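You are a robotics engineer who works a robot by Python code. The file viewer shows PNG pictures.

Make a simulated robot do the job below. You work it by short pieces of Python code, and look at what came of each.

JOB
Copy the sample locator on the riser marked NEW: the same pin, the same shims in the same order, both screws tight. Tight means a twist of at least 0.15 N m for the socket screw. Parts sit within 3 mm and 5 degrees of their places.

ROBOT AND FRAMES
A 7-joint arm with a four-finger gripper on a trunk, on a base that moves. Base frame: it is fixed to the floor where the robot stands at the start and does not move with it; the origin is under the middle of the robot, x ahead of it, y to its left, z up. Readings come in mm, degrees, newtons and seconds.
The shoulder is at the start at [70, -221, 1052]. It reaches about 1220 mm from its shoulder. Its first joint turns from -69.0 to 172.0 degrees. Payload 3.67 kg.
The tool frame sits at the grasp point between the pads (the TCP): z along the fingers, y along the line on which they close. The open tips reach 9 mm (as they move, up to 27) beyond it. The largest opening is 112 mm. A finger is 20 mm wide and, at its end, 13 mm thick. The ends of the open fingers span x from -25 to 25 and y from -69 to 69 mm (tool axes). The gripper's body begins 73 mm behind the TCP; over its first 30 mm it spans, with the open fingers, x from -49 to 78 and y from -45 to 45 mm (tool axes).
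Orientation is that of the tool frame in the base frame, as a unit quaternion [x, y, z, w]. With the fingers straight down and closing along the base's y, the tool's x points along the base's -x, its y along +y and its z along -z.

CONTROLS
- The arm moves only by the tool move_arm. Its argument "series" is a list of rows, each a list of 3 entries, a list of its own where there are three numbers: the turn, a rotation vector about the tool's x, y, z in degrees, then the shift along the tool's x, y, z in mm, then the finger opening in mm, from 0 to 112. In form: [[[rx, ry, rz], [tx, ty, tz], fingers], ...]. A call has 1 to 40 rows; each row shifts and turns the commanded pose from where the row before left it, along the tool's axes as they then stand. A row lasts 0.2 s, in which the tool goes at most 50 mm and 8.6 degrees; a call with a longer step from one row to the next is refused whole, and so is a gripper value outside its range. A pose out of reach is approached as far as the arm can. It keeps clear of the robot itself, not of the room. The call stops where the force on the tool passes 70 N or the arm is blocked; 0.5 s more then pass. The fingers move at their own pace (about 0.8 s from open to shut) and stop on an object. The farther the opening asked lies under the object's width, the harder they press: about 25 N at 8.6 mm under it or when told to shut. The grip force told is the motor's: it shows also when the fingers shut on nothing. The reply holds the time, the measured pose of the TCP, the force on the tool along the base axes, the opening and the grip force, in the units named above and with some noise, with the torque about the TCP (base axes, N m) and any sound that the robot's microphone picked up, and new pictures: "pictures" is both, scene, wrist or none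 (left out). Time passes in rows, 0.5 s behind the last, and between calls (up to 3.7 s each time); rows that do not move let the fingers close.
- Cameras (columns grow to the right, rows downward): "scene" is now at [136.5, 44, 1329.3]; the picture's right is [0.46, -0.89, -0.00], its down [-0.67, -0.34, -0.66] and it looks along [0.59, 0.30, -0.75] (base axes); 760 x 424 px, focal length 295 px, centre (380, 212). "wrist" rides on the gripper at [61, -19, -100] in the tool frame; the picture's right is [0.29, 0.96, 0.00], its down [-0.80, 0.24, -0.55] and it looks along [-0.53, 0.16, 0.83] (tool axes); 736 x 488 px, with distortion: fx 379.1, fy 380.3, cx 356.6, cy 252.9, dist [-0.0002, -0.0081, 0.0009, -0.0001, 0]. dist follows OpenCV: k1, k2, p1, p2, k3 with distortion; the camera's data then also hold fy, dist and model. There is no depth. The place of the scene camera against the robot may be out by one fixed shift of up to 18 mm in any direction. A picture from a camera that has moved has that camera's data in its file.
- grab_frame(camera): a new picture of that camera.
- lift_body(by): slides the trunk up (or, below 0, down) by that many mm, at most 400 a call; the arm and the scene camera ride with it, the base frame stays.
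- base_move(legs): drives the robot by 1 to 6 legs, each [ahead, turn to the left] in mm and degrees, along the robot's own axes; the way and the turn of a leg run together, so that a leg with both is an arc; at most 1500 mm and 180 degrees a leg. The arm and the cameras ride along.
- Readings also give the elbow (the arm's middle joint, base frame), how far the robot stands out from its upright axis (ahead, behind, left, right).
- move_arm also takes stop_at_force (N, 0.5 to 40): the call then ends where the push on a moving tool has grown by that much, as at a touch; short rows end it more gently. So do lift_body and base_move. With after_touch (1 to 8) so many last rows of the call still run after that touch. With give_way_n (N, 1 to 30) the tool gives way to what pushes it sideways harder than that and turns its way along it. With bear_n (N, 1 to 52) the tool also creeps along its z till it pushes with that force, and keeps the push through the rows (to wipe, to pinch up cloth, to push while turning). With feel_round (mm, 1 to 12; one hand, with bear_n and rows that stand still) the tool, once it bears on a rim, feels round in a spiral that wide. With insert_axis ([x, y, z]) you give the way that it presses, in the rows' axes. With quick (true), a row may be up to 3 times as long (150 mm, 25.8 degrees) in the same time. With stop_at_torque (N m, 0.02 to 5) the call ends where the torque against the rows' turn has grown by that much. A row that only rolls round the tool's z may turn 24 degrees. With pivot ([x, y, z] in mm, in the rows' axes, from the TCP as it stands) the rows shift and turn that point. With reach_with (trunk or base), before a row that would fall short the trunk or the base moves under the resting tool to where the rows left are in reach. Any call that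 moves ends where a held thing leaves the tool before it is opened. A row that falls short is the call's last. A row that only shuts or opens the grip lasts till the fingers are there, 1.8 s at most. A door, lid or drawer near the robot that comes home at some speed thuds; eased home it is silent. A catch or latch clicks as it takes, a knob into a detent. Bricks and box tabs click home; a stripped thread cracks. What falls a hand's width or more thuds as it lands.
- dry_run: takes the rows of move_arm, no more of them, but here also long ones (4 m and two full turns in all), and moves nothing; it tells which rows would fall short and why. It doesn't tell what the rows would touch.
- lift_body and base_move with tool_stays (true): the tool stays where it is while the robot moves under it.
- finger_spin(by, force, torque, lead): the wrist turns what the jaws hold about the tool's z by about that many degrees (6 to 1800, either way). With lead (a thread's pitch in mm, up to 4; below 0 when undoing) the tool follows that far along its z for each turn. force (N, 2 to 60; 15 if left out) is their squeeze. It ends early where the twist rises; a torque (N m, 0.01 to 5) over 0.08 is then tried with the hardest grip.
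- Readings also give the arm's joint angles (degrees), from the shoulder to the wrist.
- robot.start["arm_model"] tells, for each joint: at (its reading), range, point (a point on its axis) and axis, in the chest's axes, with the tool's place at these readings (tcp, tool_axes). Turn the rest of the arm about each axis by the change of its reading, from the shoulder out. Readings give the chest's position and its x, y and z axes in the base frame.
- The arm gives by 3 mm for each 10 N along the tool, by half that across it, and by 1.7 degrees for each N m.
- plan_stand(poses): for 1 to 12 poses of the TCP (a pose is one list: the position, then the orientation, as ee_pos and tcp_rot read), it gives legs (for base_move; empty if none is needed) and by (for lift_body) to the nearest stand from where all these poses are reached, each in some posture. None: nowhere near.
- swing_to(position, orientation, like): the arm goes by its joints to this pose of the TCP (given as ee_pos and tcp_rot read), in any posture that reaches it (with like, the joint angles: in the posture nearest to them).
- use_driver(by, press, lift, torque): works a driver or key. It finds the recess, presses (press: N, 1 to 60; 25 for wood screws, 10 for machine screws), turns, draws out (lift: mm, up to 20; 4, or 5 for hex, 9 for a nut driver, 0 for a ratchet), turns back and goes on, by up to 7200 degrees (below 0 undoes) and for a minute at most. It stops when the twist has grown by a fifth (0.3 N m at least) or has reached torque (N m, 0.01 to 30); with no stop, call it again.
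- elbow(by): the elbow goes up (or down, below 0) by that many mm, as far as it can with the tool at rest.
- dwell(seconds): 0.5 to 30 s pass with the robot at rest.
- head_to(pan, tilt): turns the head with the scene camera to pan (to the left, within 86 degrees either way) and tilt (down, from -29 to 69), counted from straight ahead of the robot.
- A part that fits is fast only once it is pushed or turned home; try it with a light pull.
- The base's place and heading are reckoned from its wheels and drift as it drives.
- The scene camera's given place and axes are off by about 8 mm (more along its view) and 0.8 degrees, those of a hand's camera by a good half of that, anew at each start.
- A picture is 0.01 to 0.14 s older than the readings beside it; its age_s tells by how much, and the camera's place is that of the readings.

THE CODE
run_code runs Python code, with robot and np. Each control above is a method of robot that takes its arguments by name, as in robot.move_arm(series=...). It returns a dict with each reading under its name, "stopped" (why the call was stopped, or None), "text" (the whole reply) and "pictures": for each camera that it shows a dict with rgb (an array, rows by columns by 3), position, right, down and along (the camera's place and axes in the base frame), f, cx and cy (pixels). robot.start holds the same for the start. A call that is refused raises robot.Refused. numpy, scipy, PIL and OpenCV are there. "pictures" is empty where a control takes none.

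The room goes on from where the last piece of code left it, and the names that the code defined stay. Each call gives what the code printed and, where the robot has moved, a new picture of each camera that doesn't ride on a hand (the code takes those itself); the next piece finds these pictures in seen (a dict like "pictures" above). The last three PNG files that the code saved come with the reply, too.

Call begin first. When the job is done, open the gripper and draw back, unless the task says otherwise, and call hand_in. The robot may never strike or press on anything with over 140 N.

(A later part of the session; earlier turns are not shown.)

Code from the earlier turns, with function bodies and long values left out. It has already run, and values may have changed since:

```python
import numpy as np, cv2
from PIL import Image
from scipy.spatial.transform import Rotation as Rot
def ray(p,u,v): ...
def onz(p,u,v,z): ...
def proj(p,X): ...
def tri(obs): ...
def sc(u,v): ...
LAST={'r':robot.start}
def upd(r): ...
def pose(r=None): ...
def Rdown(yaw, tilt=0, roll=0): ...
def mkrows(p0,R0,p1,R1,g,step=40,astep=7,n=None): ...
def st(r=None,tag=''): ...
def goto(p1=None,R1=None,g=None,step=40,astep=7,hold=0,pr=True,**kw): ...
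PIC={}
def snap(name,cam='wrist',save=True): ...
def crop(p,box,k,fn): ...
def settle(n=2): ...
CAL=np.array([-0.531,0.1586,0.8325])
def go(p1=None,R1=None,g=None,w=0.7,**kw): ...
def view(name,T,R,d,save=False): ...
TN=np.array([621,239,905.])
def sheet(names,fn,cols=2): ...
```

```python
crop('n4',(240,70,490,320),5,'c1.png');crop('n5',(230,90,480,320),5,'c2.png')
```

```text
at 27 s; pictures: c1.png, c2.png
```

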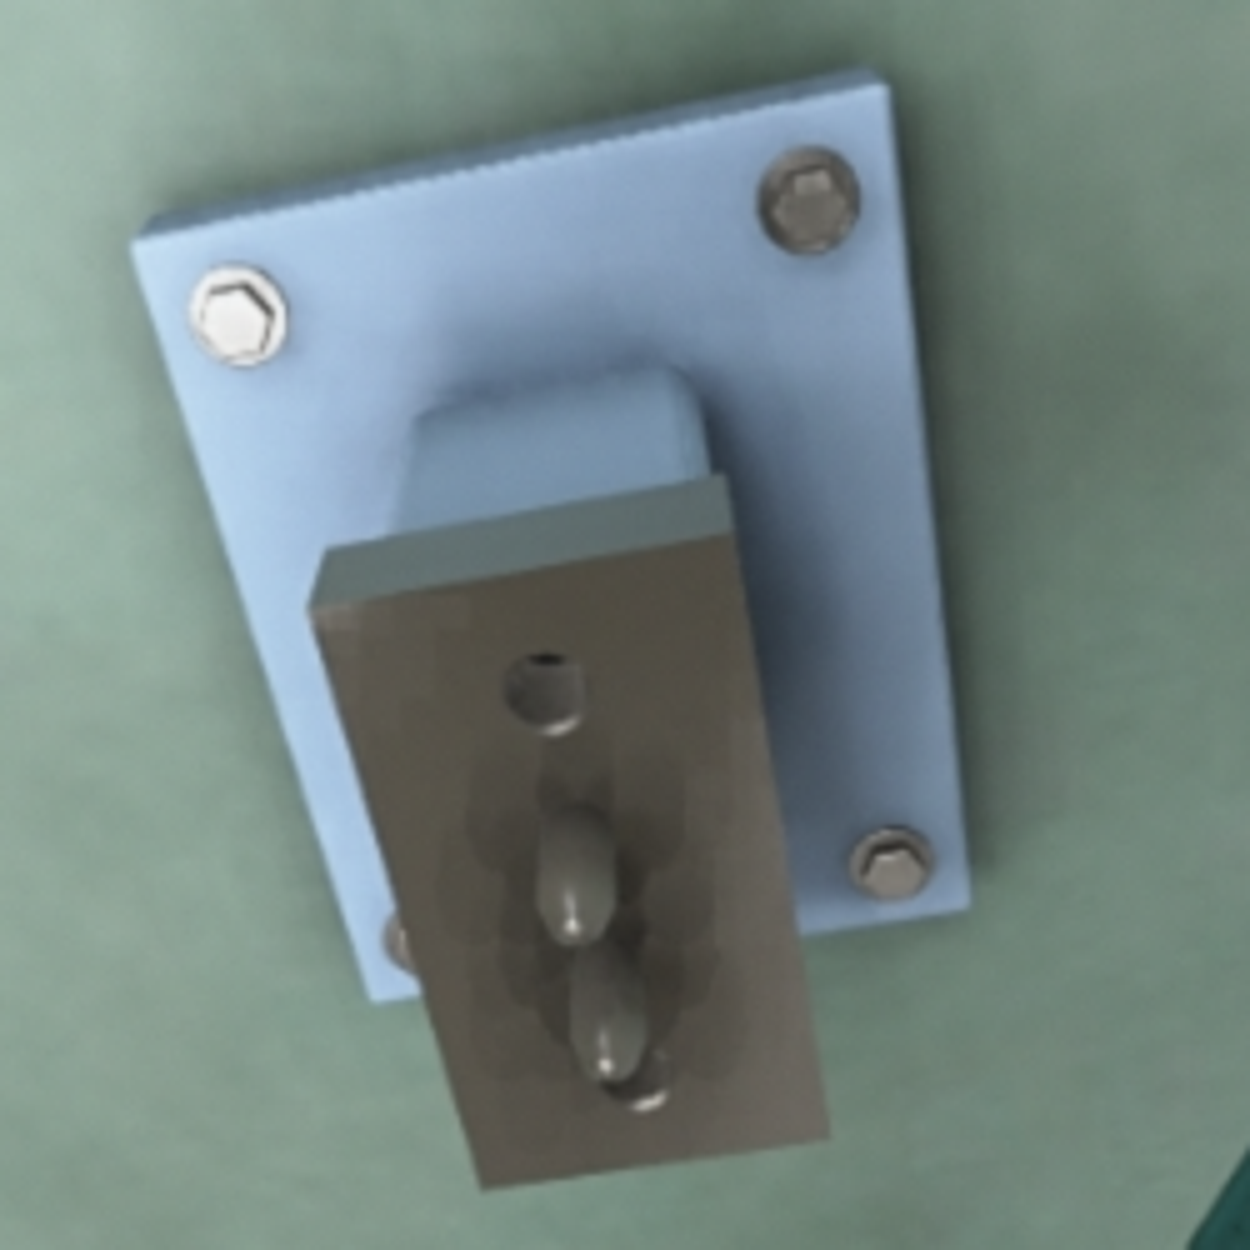

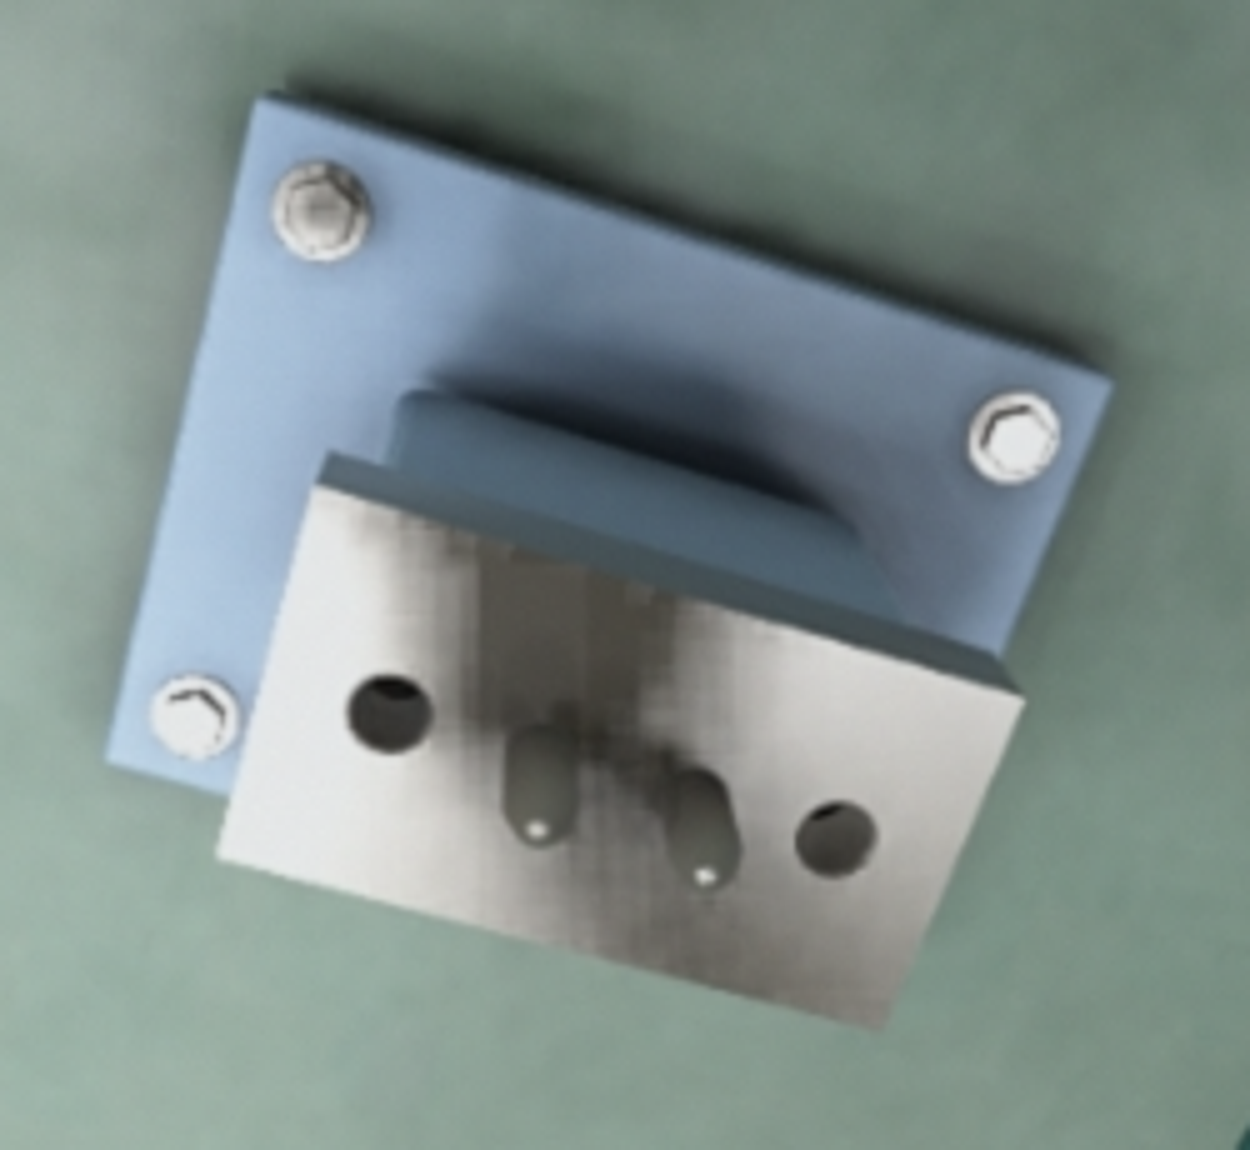

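```python
from scipy.optimize import least_squares
def cc(box,k,u,v): return (box[0]+(u+.5)/k-.5, box[1]+(v+.5)/k-.5)
OBS=[]
def add(img,box,k,d):
    for n,(u,v) in d.items(): OBS.append((img,n,*cc(box,k,u,v)))
add('n1',(240,90),5,dict(bFR=(312,205),bFL=(995,430),bBR=(195,668),cFR=(250,89),cFL=(1102,377),cBR=(113,707),tFL=(962,773),tBR=(205,890),tBL=(820,1053),tFR=(290,581),hR=(363,775),hL=(782,892)))
add('n2',(230,110),5,dict(bFR=(295,191),bFL=(1004,424),bBR=(148,731),cFR=(235,77),cFL=(1105,371),cBR=(49,783),tFL=(1064,621),tBL=(920,1003),tFR=(303,384),tBR=(188,805),hR=(382,640),hL=(867,779)))
add('n3',(240,70),5,dict(bFR=(185,673),bFL=(716,195),bBL=(1052,604),cFL=(729,53),cFR=(77,663),cBL=(1162,605),tFL=(773,578),tBL=(1020,853),tBR=(494,1213),tFR=(235,999),hL=(799,798),hR=(452,1051)))
add('n4',(240,70),5,dict(bFL=(238,315),bBL=(808,200),bBR=(891,863),cFL=(131,243),cBL=(888,85),cBR=(970,907),cFR=(371,1002),tFL=(308,608),tBL=(734,533),tBR=(831,1137),tFR=(481,1191),hL=(547,694)))
add('n5',(230,90),5,dict(bBL=(321,212),bBR=(1014,437),bFL=(195,716),cBL=(257,97),cBR=(1113,384),cFL=(105,763),tBL=(317,485),tBR=(1026,699),tFR=(884,1032),tFL=(216,856),hL=(390,714),hR=(836,839)))
# nominal camera in tool frame
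def camtool(p):
    t,R=p['ee']; Rc=np.stack([p['right'],p['down'],p['along']],1)
    return R.inv().apply(p['position']-t), Rot.from_matrix(R.inv().as_matrix()@Rc)
cs=[camtool(PIC[n]) for n in ['n1','n2','n3','n4','n5']]
for c in cs: print(c[0],c[1].as_rotvec(degrees=True))
C0=np.mean([c[0] for c in cs],0); RC0=Rot.concatenate([c[1] for c in cs]).mean()
HE=np.zeros(6)
def fix(p,he=None):
    if isinstance(p,str): p=PIC[p]
    he=HE if he is None else he
    t,R=p['ee']; Rc=(R*RC0*Rot.from_rotvec(he[3:6],degrees=True)).as_matrix()
    q=dict(p); q['position']=t+R.apply(C0+he[:3]); q['right'],q['down'],q['along']=Rc.T
    return q
def BA(OBS):
    names=sorted({o[1] for o in OBS}); imgs=sorted({o[0] for o in OBS})
    X0=[tri([(fix(i),u,v) for i,n,u,v in OBS if n==m])[0] for m in names]
    def res(x):
        cams={i:fix(i,x[:6]) for i in imgs}; X=x[6:].reshape(-1,3)
        return np.concatenate([proj(cams[i],X[names.index(n)])[0]-[u,v] for i,n,u,v in OBS]+[x[:3]/20,x[3:6]/2])
    s=least_squares(res,np.r_[HE,np.ravel(X0)])
    cov=np.linalg.inv(s.jac.T@s.jac)*np.mean(s.fun**2)
    print('rms',np.sqrt(np.mean(s.fun**2)),'he',s.x[:6],'sd',np.sqrt(np.diag(cov))[:6])
    for i in imgs: print(i,np.mean([s.fun[2*k:2*k+2] for k,o in enumerate(OBS) if o[0]==i],0))
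    return s.x[:6],dict(zip(names,s.x[6:].reshape(-1,3)))
HE,PT=BA(OBS)
for k,v in PT.items(): print(k,v)
```

```text
[ 60.16 -18.86 -98.43] [-28.96 -21.43  71.1 ]
[ 61.92 -18.87 -99.08] [-28.85 -21.4   71.01]
[ 61.11 -18.24 -98.79] [-29.02 -21.51  71.  ]
[ 59.38 -17.3  -99.07] [-28.93 -21.45  71.02]
[ 60.53 -18.76 -98.16] [-28.89 -21.37  71.03]
rms 0.514883132731659 he [ 11.33  -1.79 -14.19  -0.38  -0.34   0.23] sd [2.08 0.96 3.19 0.16 0.19 0.35]
n1 [0.26 0.53]
n2 [-0.45 -0.44]
n3 [-0.23 -0.35]
n4 [ 0.78 -0.12]
n5 [-0.35  0.39]
bBL [652.02 304.39 823.75]
bBR [677.1  194.58 823.87]
bFL [570.4  285.8  823.95]
bFR [595.39 176.29 823.89]
cBL [661.52 319.68 822.42]
cBR [692.05 185.49 823.31]
cFL [555.15 295.39 822.57]
cFR [585.53 161.37 823.3 ]
hL [617.41 268.35 906.25]
hR [630.39 212.19 905.88]
tBL [637.69 288.71 906.23]
tBR [657.29 202.49 906.1 ]
tFL [590.35 278.03 906.04]
tFR [609.9  191.7  906.34]
at 27 s; pictures: none, as the robot has not moved
```

```python
view('n6',TN+[0,0,0],Rdown(-105,0),200)
view('n7',TN+[0,0,0],Rdown(-40,0),200)
view('n8',TN+[70,20,0],Rdown(15,0),130)
view('n9',TN+[-35,-10,0],Rdown(15,0),130)
view('n10',TN+[0,0,0],Rdown(15,0),50)
view('n11',TN+[0,0,0],Rdown(15,-25),90)
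for n in ['n6','n7','n8','n9','n10','n11']:
    c=camtool(PIC[n]);print(c[0],c[1].as_rotvec(degrees=True))
sheet(['n6','n7','n8','n9','n10','n11'],'c.png')
```

```text
pos [ 618.2  348.8 1070.6] ypr [-105.21    0.18    0.14] F [0.0, 0.2, 0.5] T [0.0, -0.02, 0.0] w 112.0 gf 0.1 stop None t 29.8
 pos [ 519.3  284.1 1073.4] ypr [-39.99   0.23   0.28] F [0.0, -0.2, -0.1] T [-0.02, -0.01, -0.02] w 112.0 gf 0.0 stop None t 33.3
 pos [ 628.8  220.4 1011.6] ypr [15.17  0.36 -0.07] F [0.0, 0.4, 0.9] T [0.04, -0.01, -0.01] w 112.0 gf 0.0 stop None t 36.4
 pos [ 524.4  191.  1014.5] ypr [15.06  0.02 -0.11] F [0.0, 0.4, 0.6] T [0.03, -0.04, 0.0] w 112.0 gf 0.0 stop None t 38.4
 pos [598.1 225.6 945.3] ypr [15.06 -0.1  -0.13] F [-0.1, 1.0, -0.9] T [-0.03, 0.04, -0.01] w 112.0 gf 0.1 stop None t 40.4
 pos [553.  206.  954.1] ypr [ 14.8  -24.95   0.14] F [0.3, 0.8, 0.7] T [-0.01, -0.01, 0.0] w 112.0 gf 0.1 stop None t 42.6
[ 61.32 -20.07 -98.65] [-28.88 -21.46  70.98]
[ 61.18 -19.3  -98.86] [-28.83 -21.52  71.06]
[ 60.59 -18.77 -99.  ] [-28.79 -21.58  71.09]
[ 61.37 -19.21 -99.45] [-28.94 -21.56  71.05]
[ 60.82 -19.43 -98.76] [-28.89 -21.3   71.  ]
[  61.97  -19.25 -100.24] [-28.99 -21.36  71.01]
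at 43 s; pictures: scene, c.png
```

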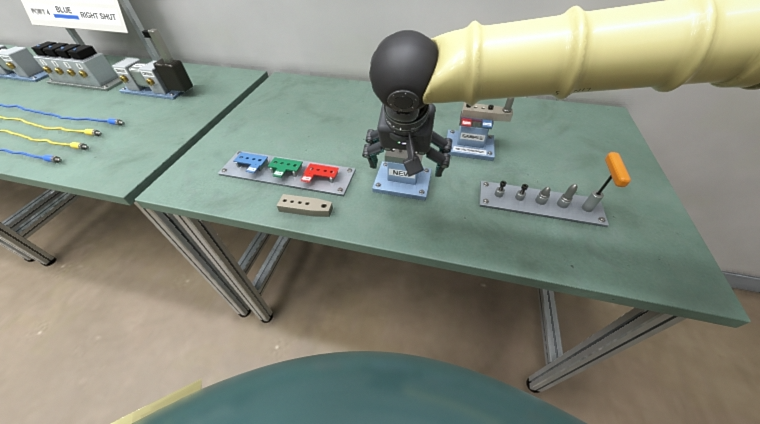

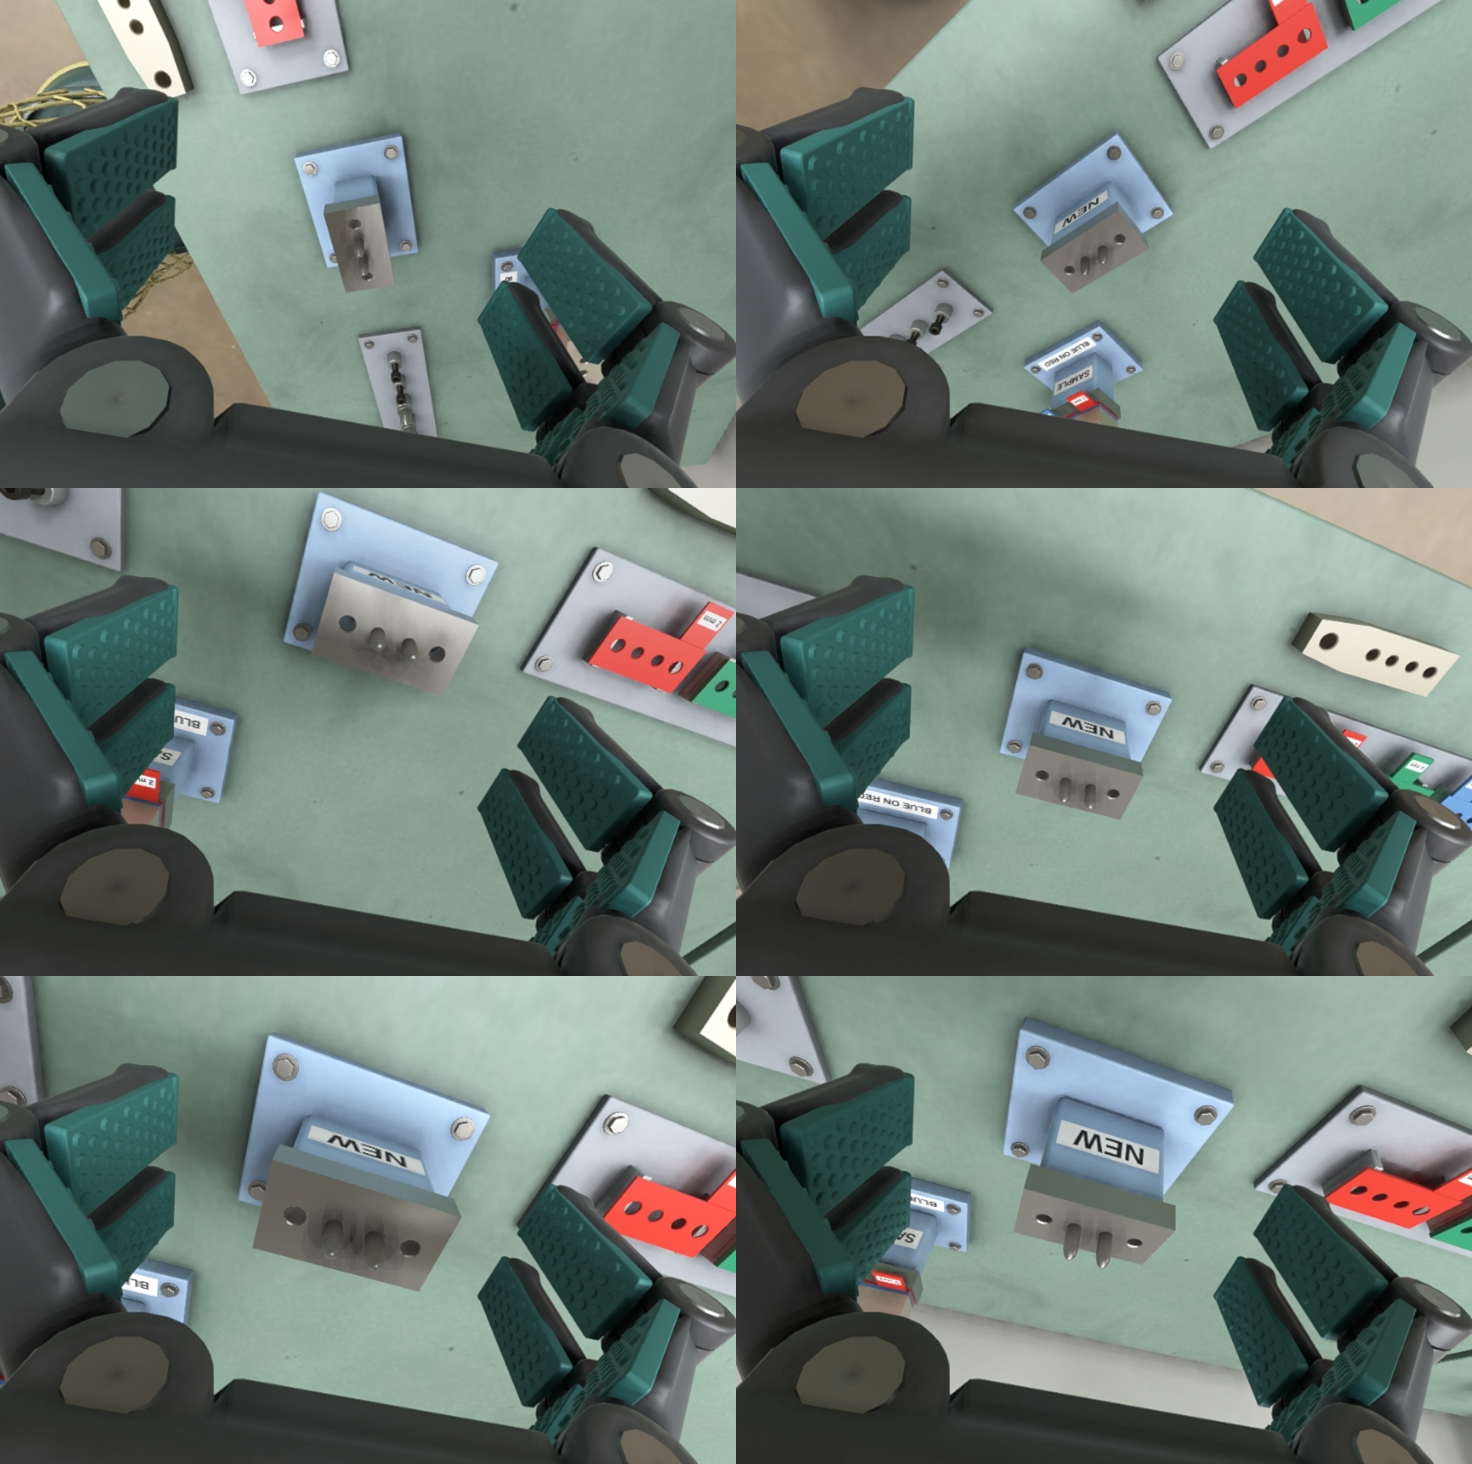

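```python
def multi(items,fn,k):
    ims=[np.array(Image.fromarray(PIC[n]['rgb'][y:y+h,x:x+w]).resize((w*k,h*k),Image.BICUBIC)) for n,(x,y,w,h) in items]
    Image.fromarray(np.hstack(ims)).save(fn)
multi([('n6',(270,120,180,180)),('n7',(270,120,180,180))],'c1.png',5)
multi([('n8',(280,0,225,215)),('n9',(240,130,225,215))],'c2.png',4)
multi([('n10',(230,30,270,290)),('n11',(250,30,270,290))],'c3.png',3)
```

```text
at 43 s; pictures: c1.png, c2.png, c3.png
```

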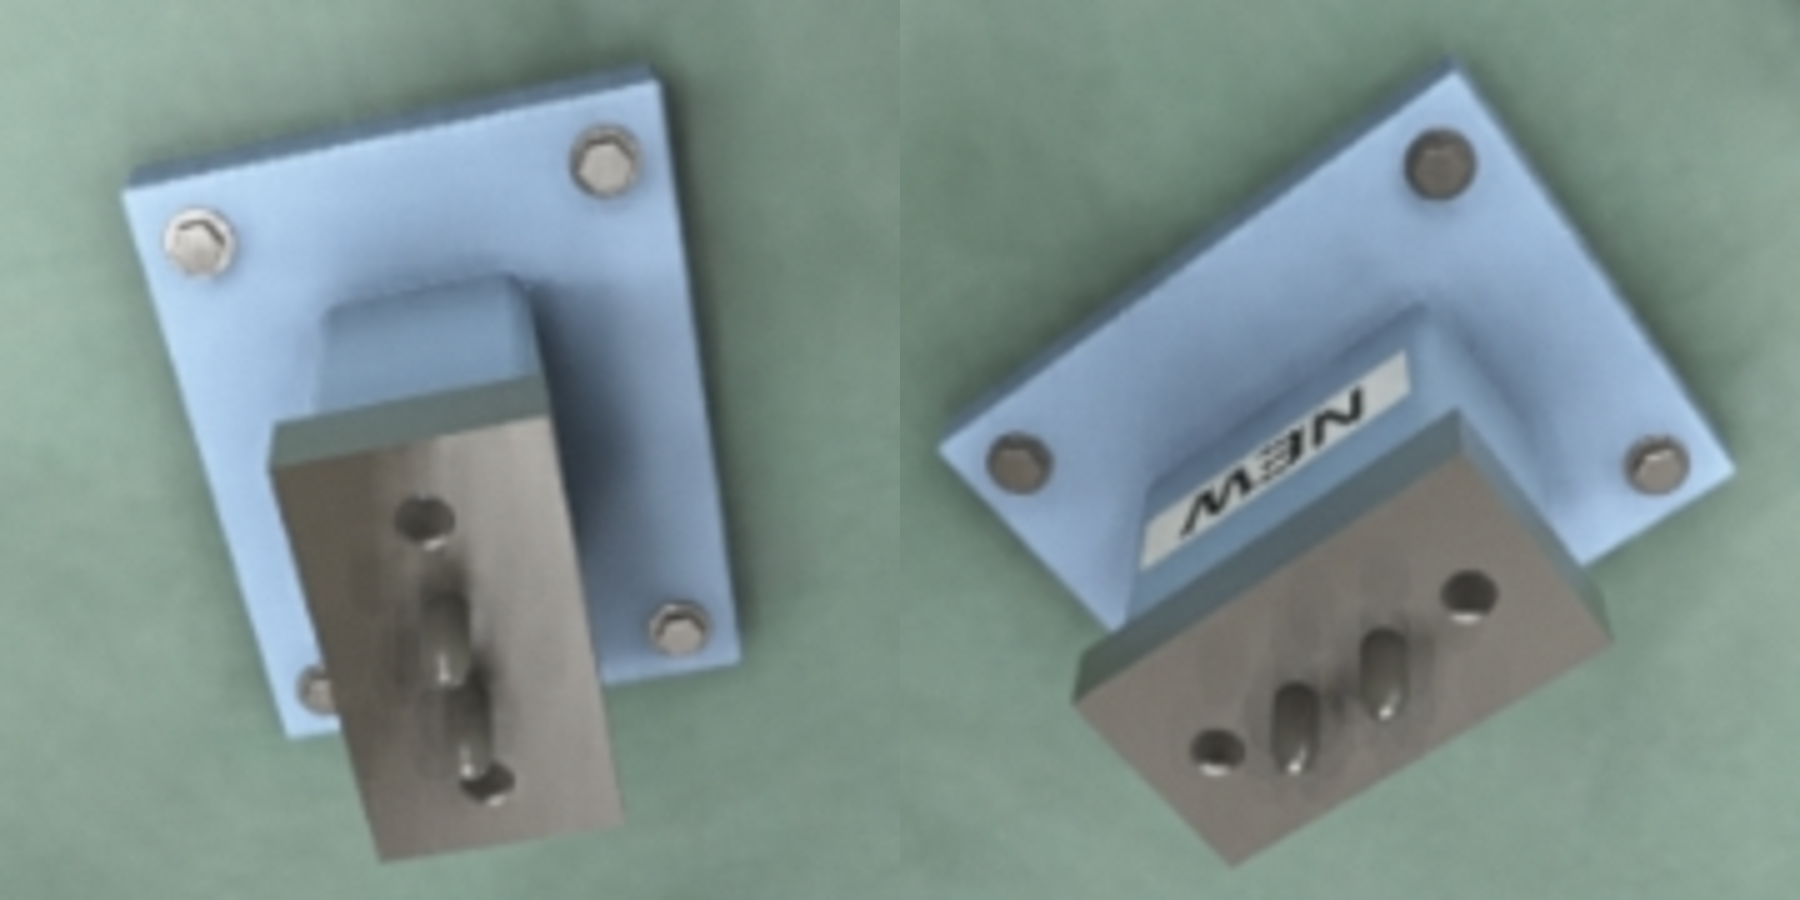

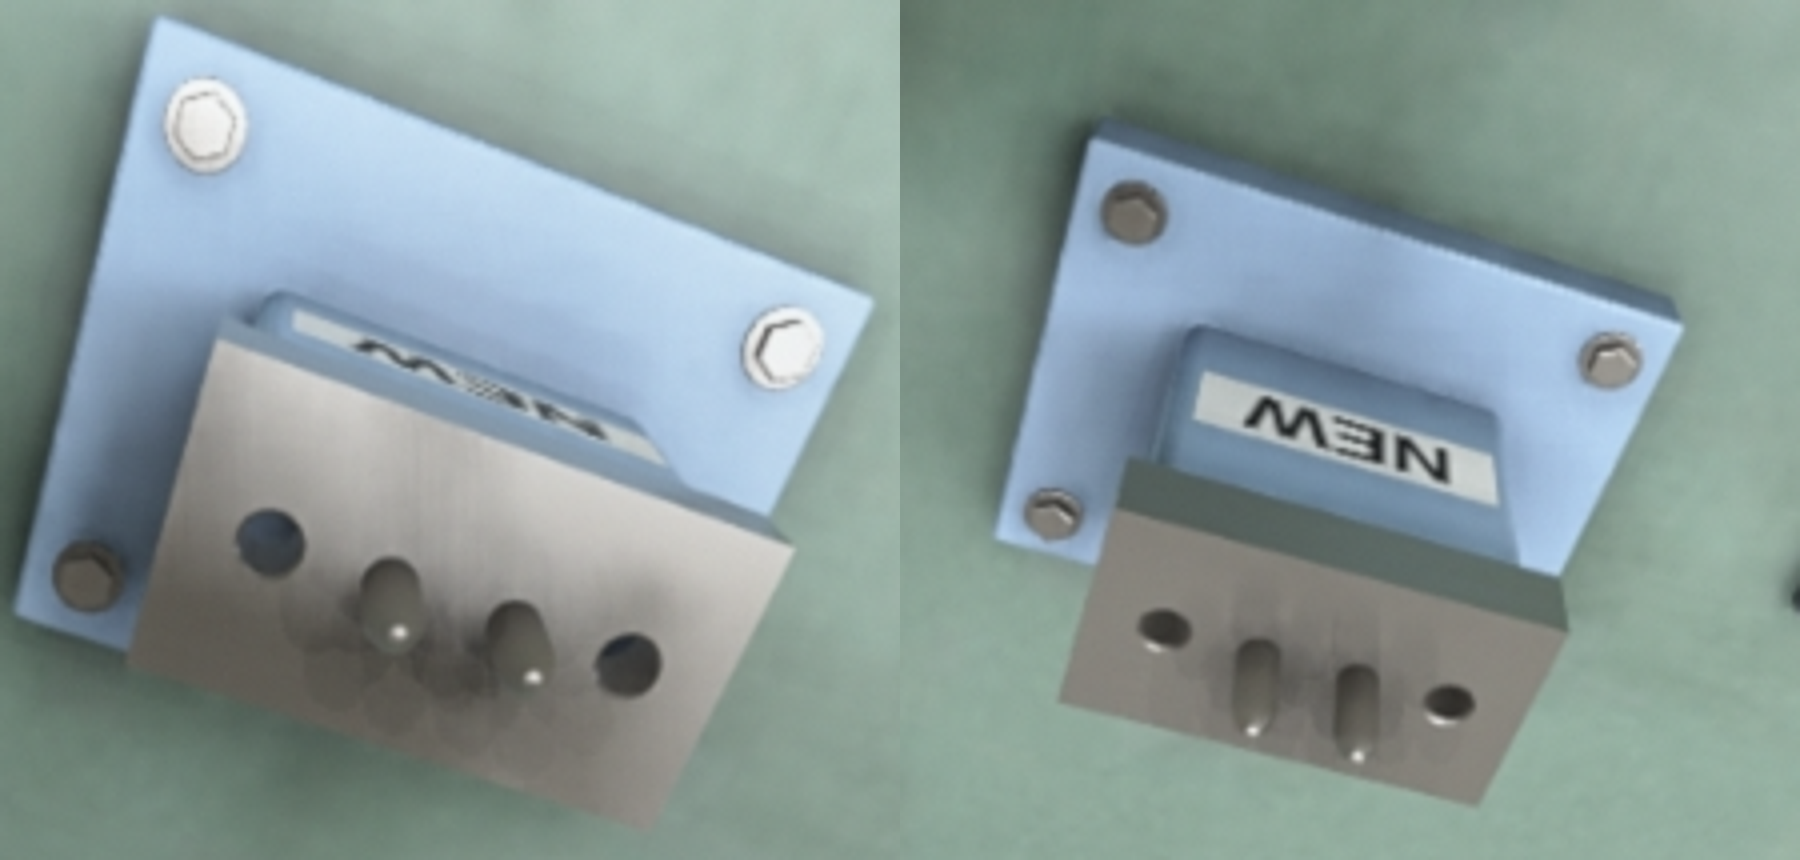

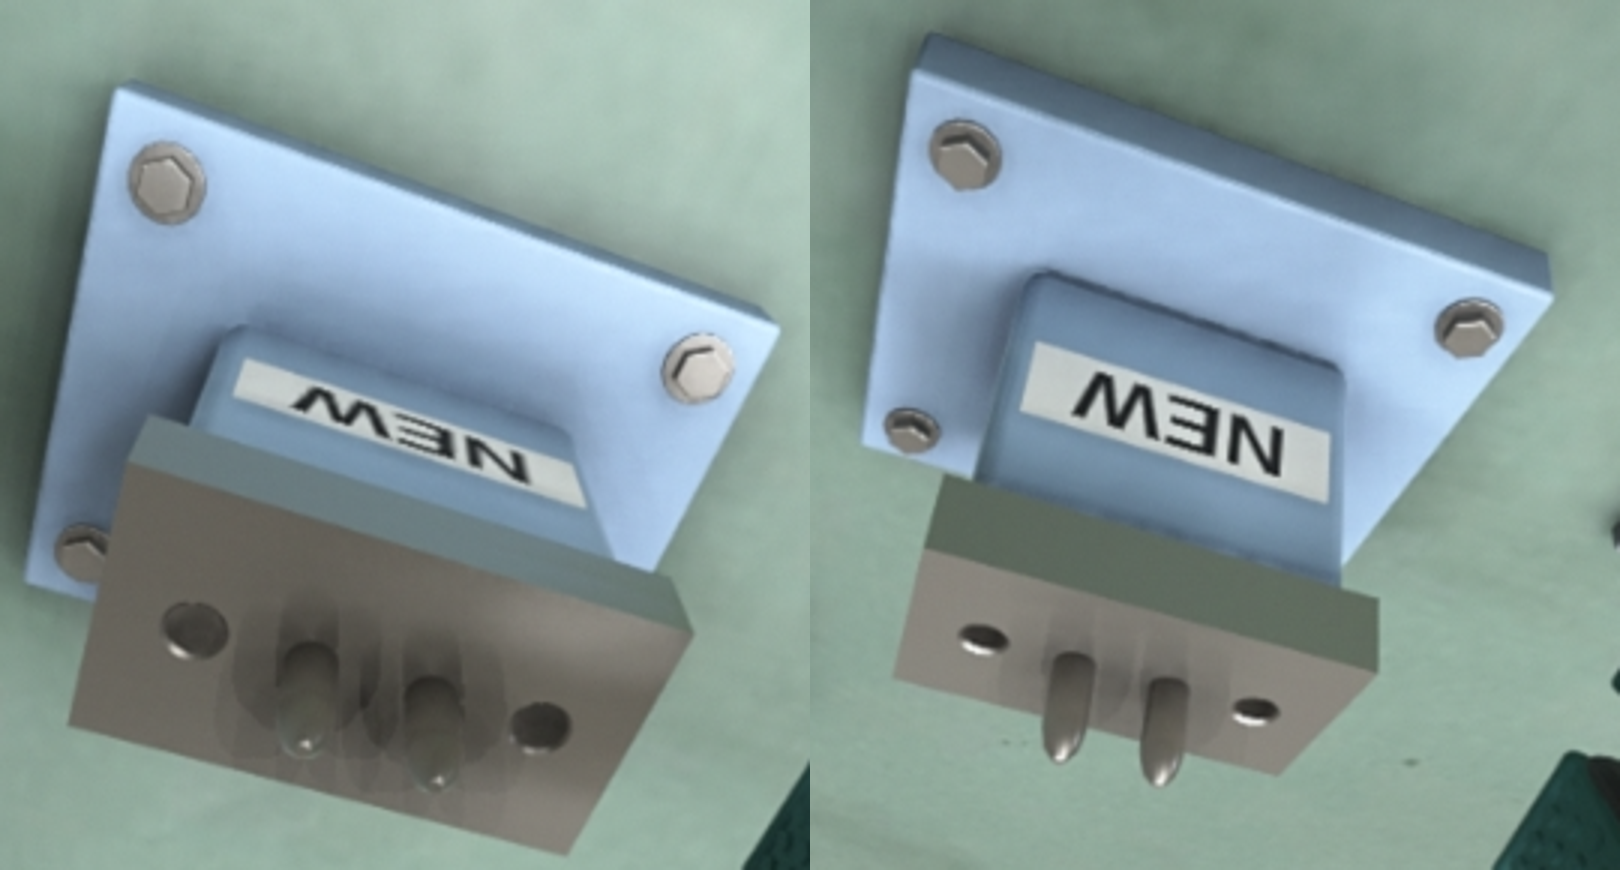

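```python
add('n6',(270,120),5,dict(bFL=(199,242),bBL=(605,161),bBR=(679,628),cFL=(122,190),cBL=(659,80),cBR=(741,660),cFR=(286,739),tFL=(270,470),tBL=(549,415),tBR=(623,823),tFR=(380,863),hL=(424,522)))
add('n7',(270-180,120),5,dict(bFR=(1019,463),bFL=(1440,164),bBL=(1657,465),cFR=(936,447),cFL=(1458,69),cBL=(1737,469),tFL=(1463,453),tBL=(1614,640),tBR=(1233,868),tFR=(1072,703),hL=(1469,597),hR=(1217,752)))
add('n8',(280,0),4,dict(bFR=(206,124),bFL=(783,347),bBR=(88,576),cFR=(158,15),cFL=(875,299),cBR=(13,612),tFL=(795,547),tBL=(650,833),tFR=(218,339),tBR=(124,663),hR=(270,542),hL=(628,665)))
add('n9',(240-225,130),4,dict(bFR=(1134,212),bFL=(1610,360),bBR=(1053,513),cFR=(1092,138),cFL=(1684,326),cBR=(995,538),tFL=(1568,631),tBL=(1478,807),tFR=(1115,509),tBR=(1059,700),hR=(1165,630),hL=(1449,705)))
add('n10',(230,30),3,dict(bFR=(167,182),bFL=(698,368),cFR=(116,88),cFL=(781,328),cBR=(25,582),tFL=(694,635),tBL=(567,856),tFR=(128,463),tBR=(68,724),hR=(195,630),hL=(540,727)))
add('n11',(250-270,30),3,dict(bFR=(965,154),bFL=(1469,327),bBR=(912,429),cFR=(912,69),cFL=(1554,297),cBR=(861,444),tFL=(1378,673),tBL=(1277,776),tFR=(925,546),tBR=(893,677),hR=(983,639),hL=(1255,712)))
HE=np.zeros(6)
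HE1,PT1=BA(OBS)
fix_ee=fix
def fix_cam(p,he=None):
    if isinstance(p,str): p=PIC[p]
    he=HE if he is None else he
    Rc=Rot.from_matrix(np.stack([p['right'],p['down'],p['along']],1)); R=Rc*RC0.inv()
    q=dict(p); q['position']=p['position']+R.apply(he[:3]); q['right'],q['down'],q['along']=(Rc*Rot.from_rotvec(he[3:6],degrees=True)).as_matrix().T
    return q
fix=fix_cam
HE2,PT2=BA(OBS)
for k in PT1: print(k,PT1[k],PT2[k])
for PT in (PT1,PT2):
    print([round(np.linalg.norm(PT[a]-PT[b]),2) for a,b in [('hL','hR'),('tFL','tFR'),('tFL','tBL'),('cFL','cFR'),('cFL','cBL'),('bFL','bFR'),('bFL','bBL')]])
```

```text
rms 0.904440615132998 he [-1.22  2.83  1.84 -0.15 -0.57  0.12] sd [0.35 0.28 0.54 0.07 0.06 0.11]
n1 [0.37 1.96]
n10 [-0.83 -0.17]
n11 [ 1.35 -0.93]
n2 [-0.2  -1.72]
n3 [0.33 0.78]
n4 [1.07 0.5 ]
n5 [-0.41 -0.03]
n6 [-1.11 -0.39]
n7 [-0.2 -0.9]
n8 [-0.77  0.37]
n9 [0.33 0.5 ]
rms 0.6808543868843704 he [-1.32  1.42  0.34 -0.18 -0.2   0.06] sd [0.26 0.21 0.41 0.05 0.05 0.08]
n1 [0.1 0.8]
n10 [-0.09  0.43]
n11 [ 0.51 -0.14]
n2 [-0.78 -0.56]
n3 [-0.88  0.51]
n4 [-0.06 -1.85]
n5 [0.5  0.38]
n6 [-0.04  0.93]
n7 [ 0.16 -0.16]
n8 [0.11 0.14]
n9 [ 0.5  -0.43]
bBL [649.08 298.05 834.46] [649.16 298.05 835.85]
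bBR [671.73 199.09 834.68] [672.14 198.64 835.14]
bFL [575.63 281.11 834.77] [575.33 280.83 834.92]
bFR [598.04 182.49 835.19] [598.38 181.58 834.52]
cBL [657.67 311.95 832.82] [657.7  311.98 834.27]
cBR [685.28 190.87 833.92] [685.75 190.37 834.27]
cFL [561.93 289.81 833.3 ] [561.48 289.55 833.4 ]
cFR [589.35 168.95 833.97] [589.6  167.82 833.6 ]
hL [617.93 265.41 909.4 ] [617.98 265.02 910.24]
hR [629.38 215.1  909.41] [629.75 214.46 909.89]
tBL [636.21 283.8  909.18] [636.24 283.56 910.16]
tBR [653.74 206.48 909.22] [654.1  205.82 909.99]
tFL [593.72 274.06 909.22] [593.64 273.66 909.99]
tFR [611.28 196.9  909.46] [611.55 195.97 910.08]
[np.float64(51.59), np.float64(79.14), np.float64(43.59), np.float64(123.93), np.float64(98.27), np.float64(101.13), np.float64(75.38)]
[np.float64(51.91), np.float64(79.73), np.float64(43.74), np.float64(124.94), np.float64(98.8), np.float64(101.9), np.float64(75.82)]
at 43 s; pictures: none, as the robot has not moved
```

```python
def mixpose(p,a):
    t,R=p['ee']; Rc=Rot.from_matrix(np.stack([p['right'],p['down'],p['along']],1)); R2=Rc*RC0.inv(); t2=p['position']-R2.apply(C0)
    return t*(1-a)+t2*a, R*Rot.from_rotvec((R.inv()*R2).as_rotvec()*a)
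allc=[camtool(PIC['n%d'%i]) for i in range(1,12)]
C0=np.mean([c[0] for c in allc],0); RC0=Rot.concatenate([c[1] for c in allc]).mean(); print(C0)
MIX=1.0
def fix(p,he=None):
    if isinstance(p,str): p=PIC[p]
    he=HE if he is None else he
    t,R=mixpose(p,MIX); Rc=(R*RC0*Rot.from_rotvec(he[3:6],degrees=True)).as_matrix()
    q=dict(p); q['position']=t+R.apply(C0+he[:3]); q['right'],q['down'],q['along']=Rc.T
    return q
import io,contextlib
for MIX in (0.4,0.6,0.8,1.0):
    f=io.StringIO()
    with contextlib.redirect_stdout(f): h,pt=BA(OBS)
    print(MIX,f.getvalue().split('\n')[0],pt['hL'],pt['hR'])
go([540,260,1020],Rdown(15,0))
view('s1',[545,425,855],Rdown(15,0),100)
view('s2',[540,470,855],Rdown(15,20),130)
view('s3',[480,440,850],Rdown(15,-20),130)
sheet(['s1','s2','s3'],'c.png')
```

```text
[ 60.94 -18.92 -98.95]
0.4 rms 0.6611377286516579 he [-1.49  2.58  1.45 -0.16 -0.4   0.1 ] sd [0.25 0.21 0.39 0.05 0.05 0.08] [617.95 265.24 909.73] [629.53 214.85 909.59]
0.6 rms 0.6054981400918563 he [-1.45  2.2   1.1  -0.17 -0.34  0.08] sd [0.23 0.19 0.36 0.05 0.04 0.07] [617.96 265.16 909.9 ] [629.6  214.72 909.69]
0.8 rms 0.6128656227047302 he [-1.39  1.81  0.73 -0.17 -0.27  0.07] sd [0.24 0.19 0.37 0.05 0.04 0.07] [617.97 265.09 910.07] [629.67 214.59 909.79]
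1.0 rms 0.6808543868850133 he [-1.32  1.42  0.34 -0.18 -0.2   0.06] sd [0.26 0.21 0.41 0.05 0.05 0.08] [617.98 265.02 910.24] [629.75 214.46 909.89]
 pos [ 538.7  262.1 1019.8] ypr [14.82 -0.01  0.11] F [0.0, -0.8, -0.1] T [-0.03, -0.03, 0.03] w 112.0 gf 0.0 stop None t 44.5
 pos [499.2 392.4 937. ] ypr [15.17 -0.1  -0.13] F [0.4, -0.1, -0.5] T [-0.03, 0.0, 0.01] w 112.0 gf 0.2 stop None t 47.0
 pos [517.9 443.7 980.2] ypr [15.17 19.99 -0.01] F [0.4, -0.6, -0.1] T [0.0, 0.01, 0.03] w 112.0 gf 0.1 stop None t 49.0
 pos [385.9 394.7 929. ] ypr [ 15.08 -20.2   -0.12] F [0.1, 0.4, 0.3] T [0.0, -0.01, 0.03] w 112.0 gf 0.1 stop None t 52.3
at 52 s; pictures: scene, c.png
```

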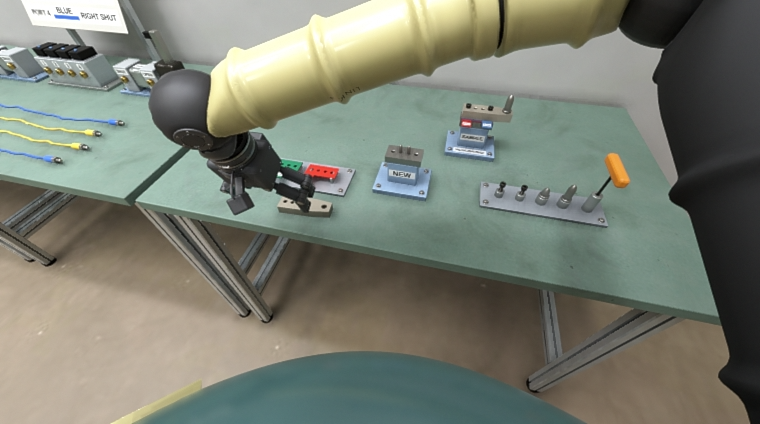

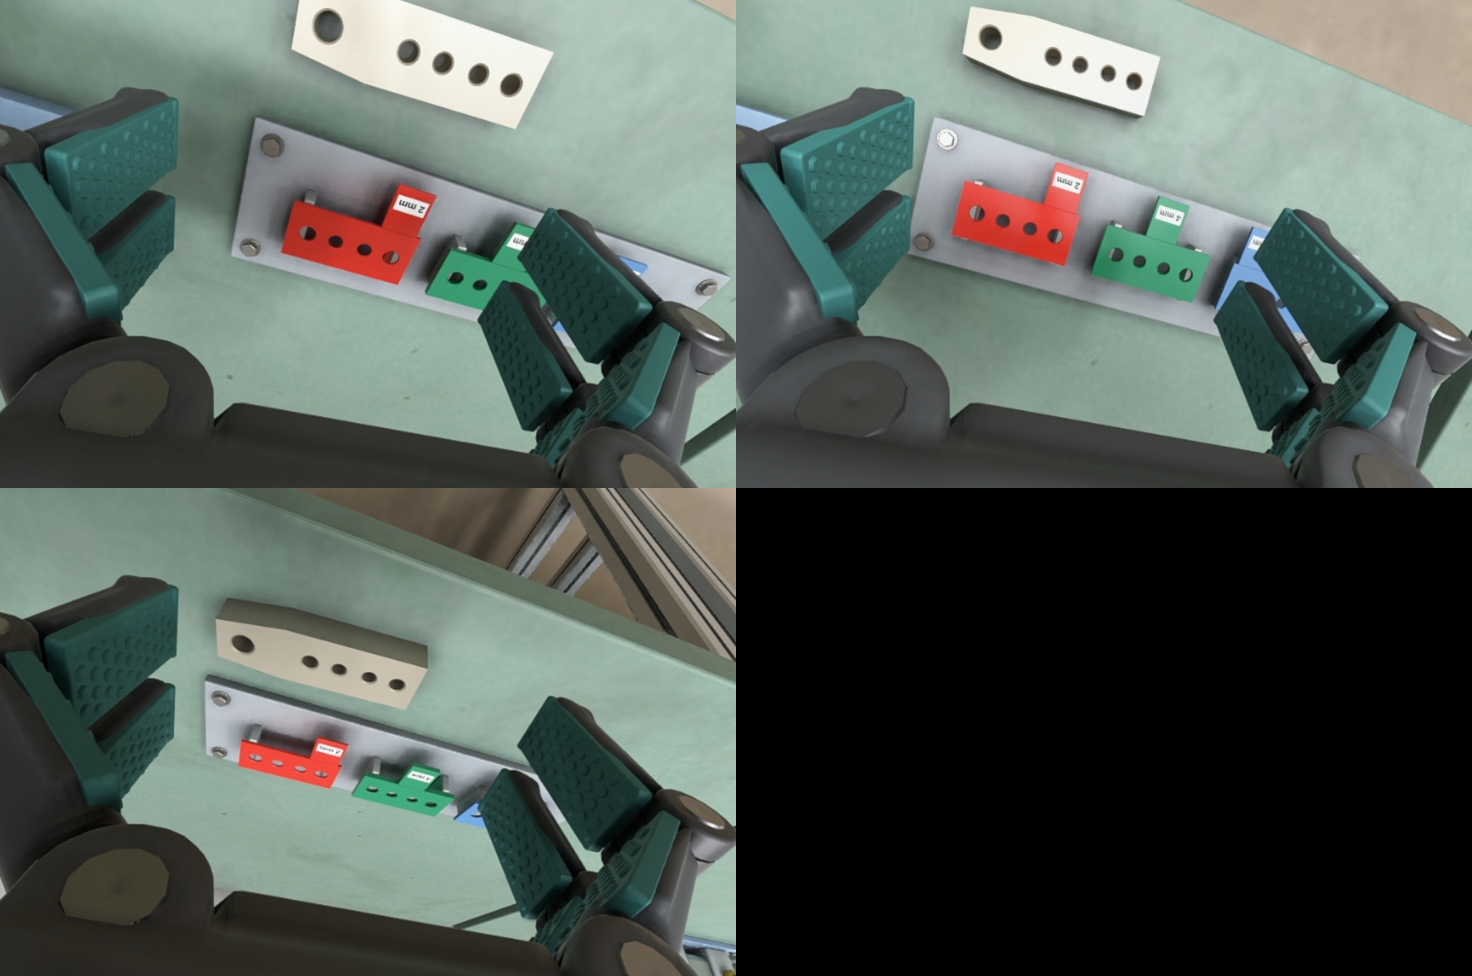

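```python
MIX=0.7
HE,PT=BA(OBS)
view('s4',[540,470,855],Rdown(-75,-15),130)
view('s5',[535,540,855],Rdown(15,0),100)
crop('s1',(270,165,550,325),6,'c1.png')
crop('s3',(225,215,505,345),6,'c2.png')
sheet(['s4','s5'],'c.png')
```

```text
rms 0.6010098991987542 he [-1.42  2.    0.92 -0.17 -0.3   0.08] sd [0.23 0.19 0.36 0.05 0.04 0.07]
n1 [0.18 1.15]
n10 [-0.31  0.25]
n11 [ 0.76 -0.38]
n2 [-0.61 -0.9 ]
n3 [-0.51  0.59]
n4 [ 0.28 -1.15]
n5 [0.23 0.26]
n6 [-0.36  0.54]
n7 [ 0.05 -0.38]
n8 [-0.14  0.18]
n9 [ 0.45 -0.14]
 pos [428.2 455.6 934.1] ypr [-19.86 -18.17   0.97] F [0.6, -0.2, -0.1] T [0.04, 0.02, -0.01] w 112.0 gf 0.0 stop None t 55.0
 pos [476.5 495.6 937.1] ypr [ 7.36 -3.99 -0.49] F [0.2, 0.1, -0.8] T [-0.01, 0.03, 0.0] w 112.0 gf 0.0 stop None t 58.2
at 58 s; pictures: scene, c1.png, c2.png, c.png
```

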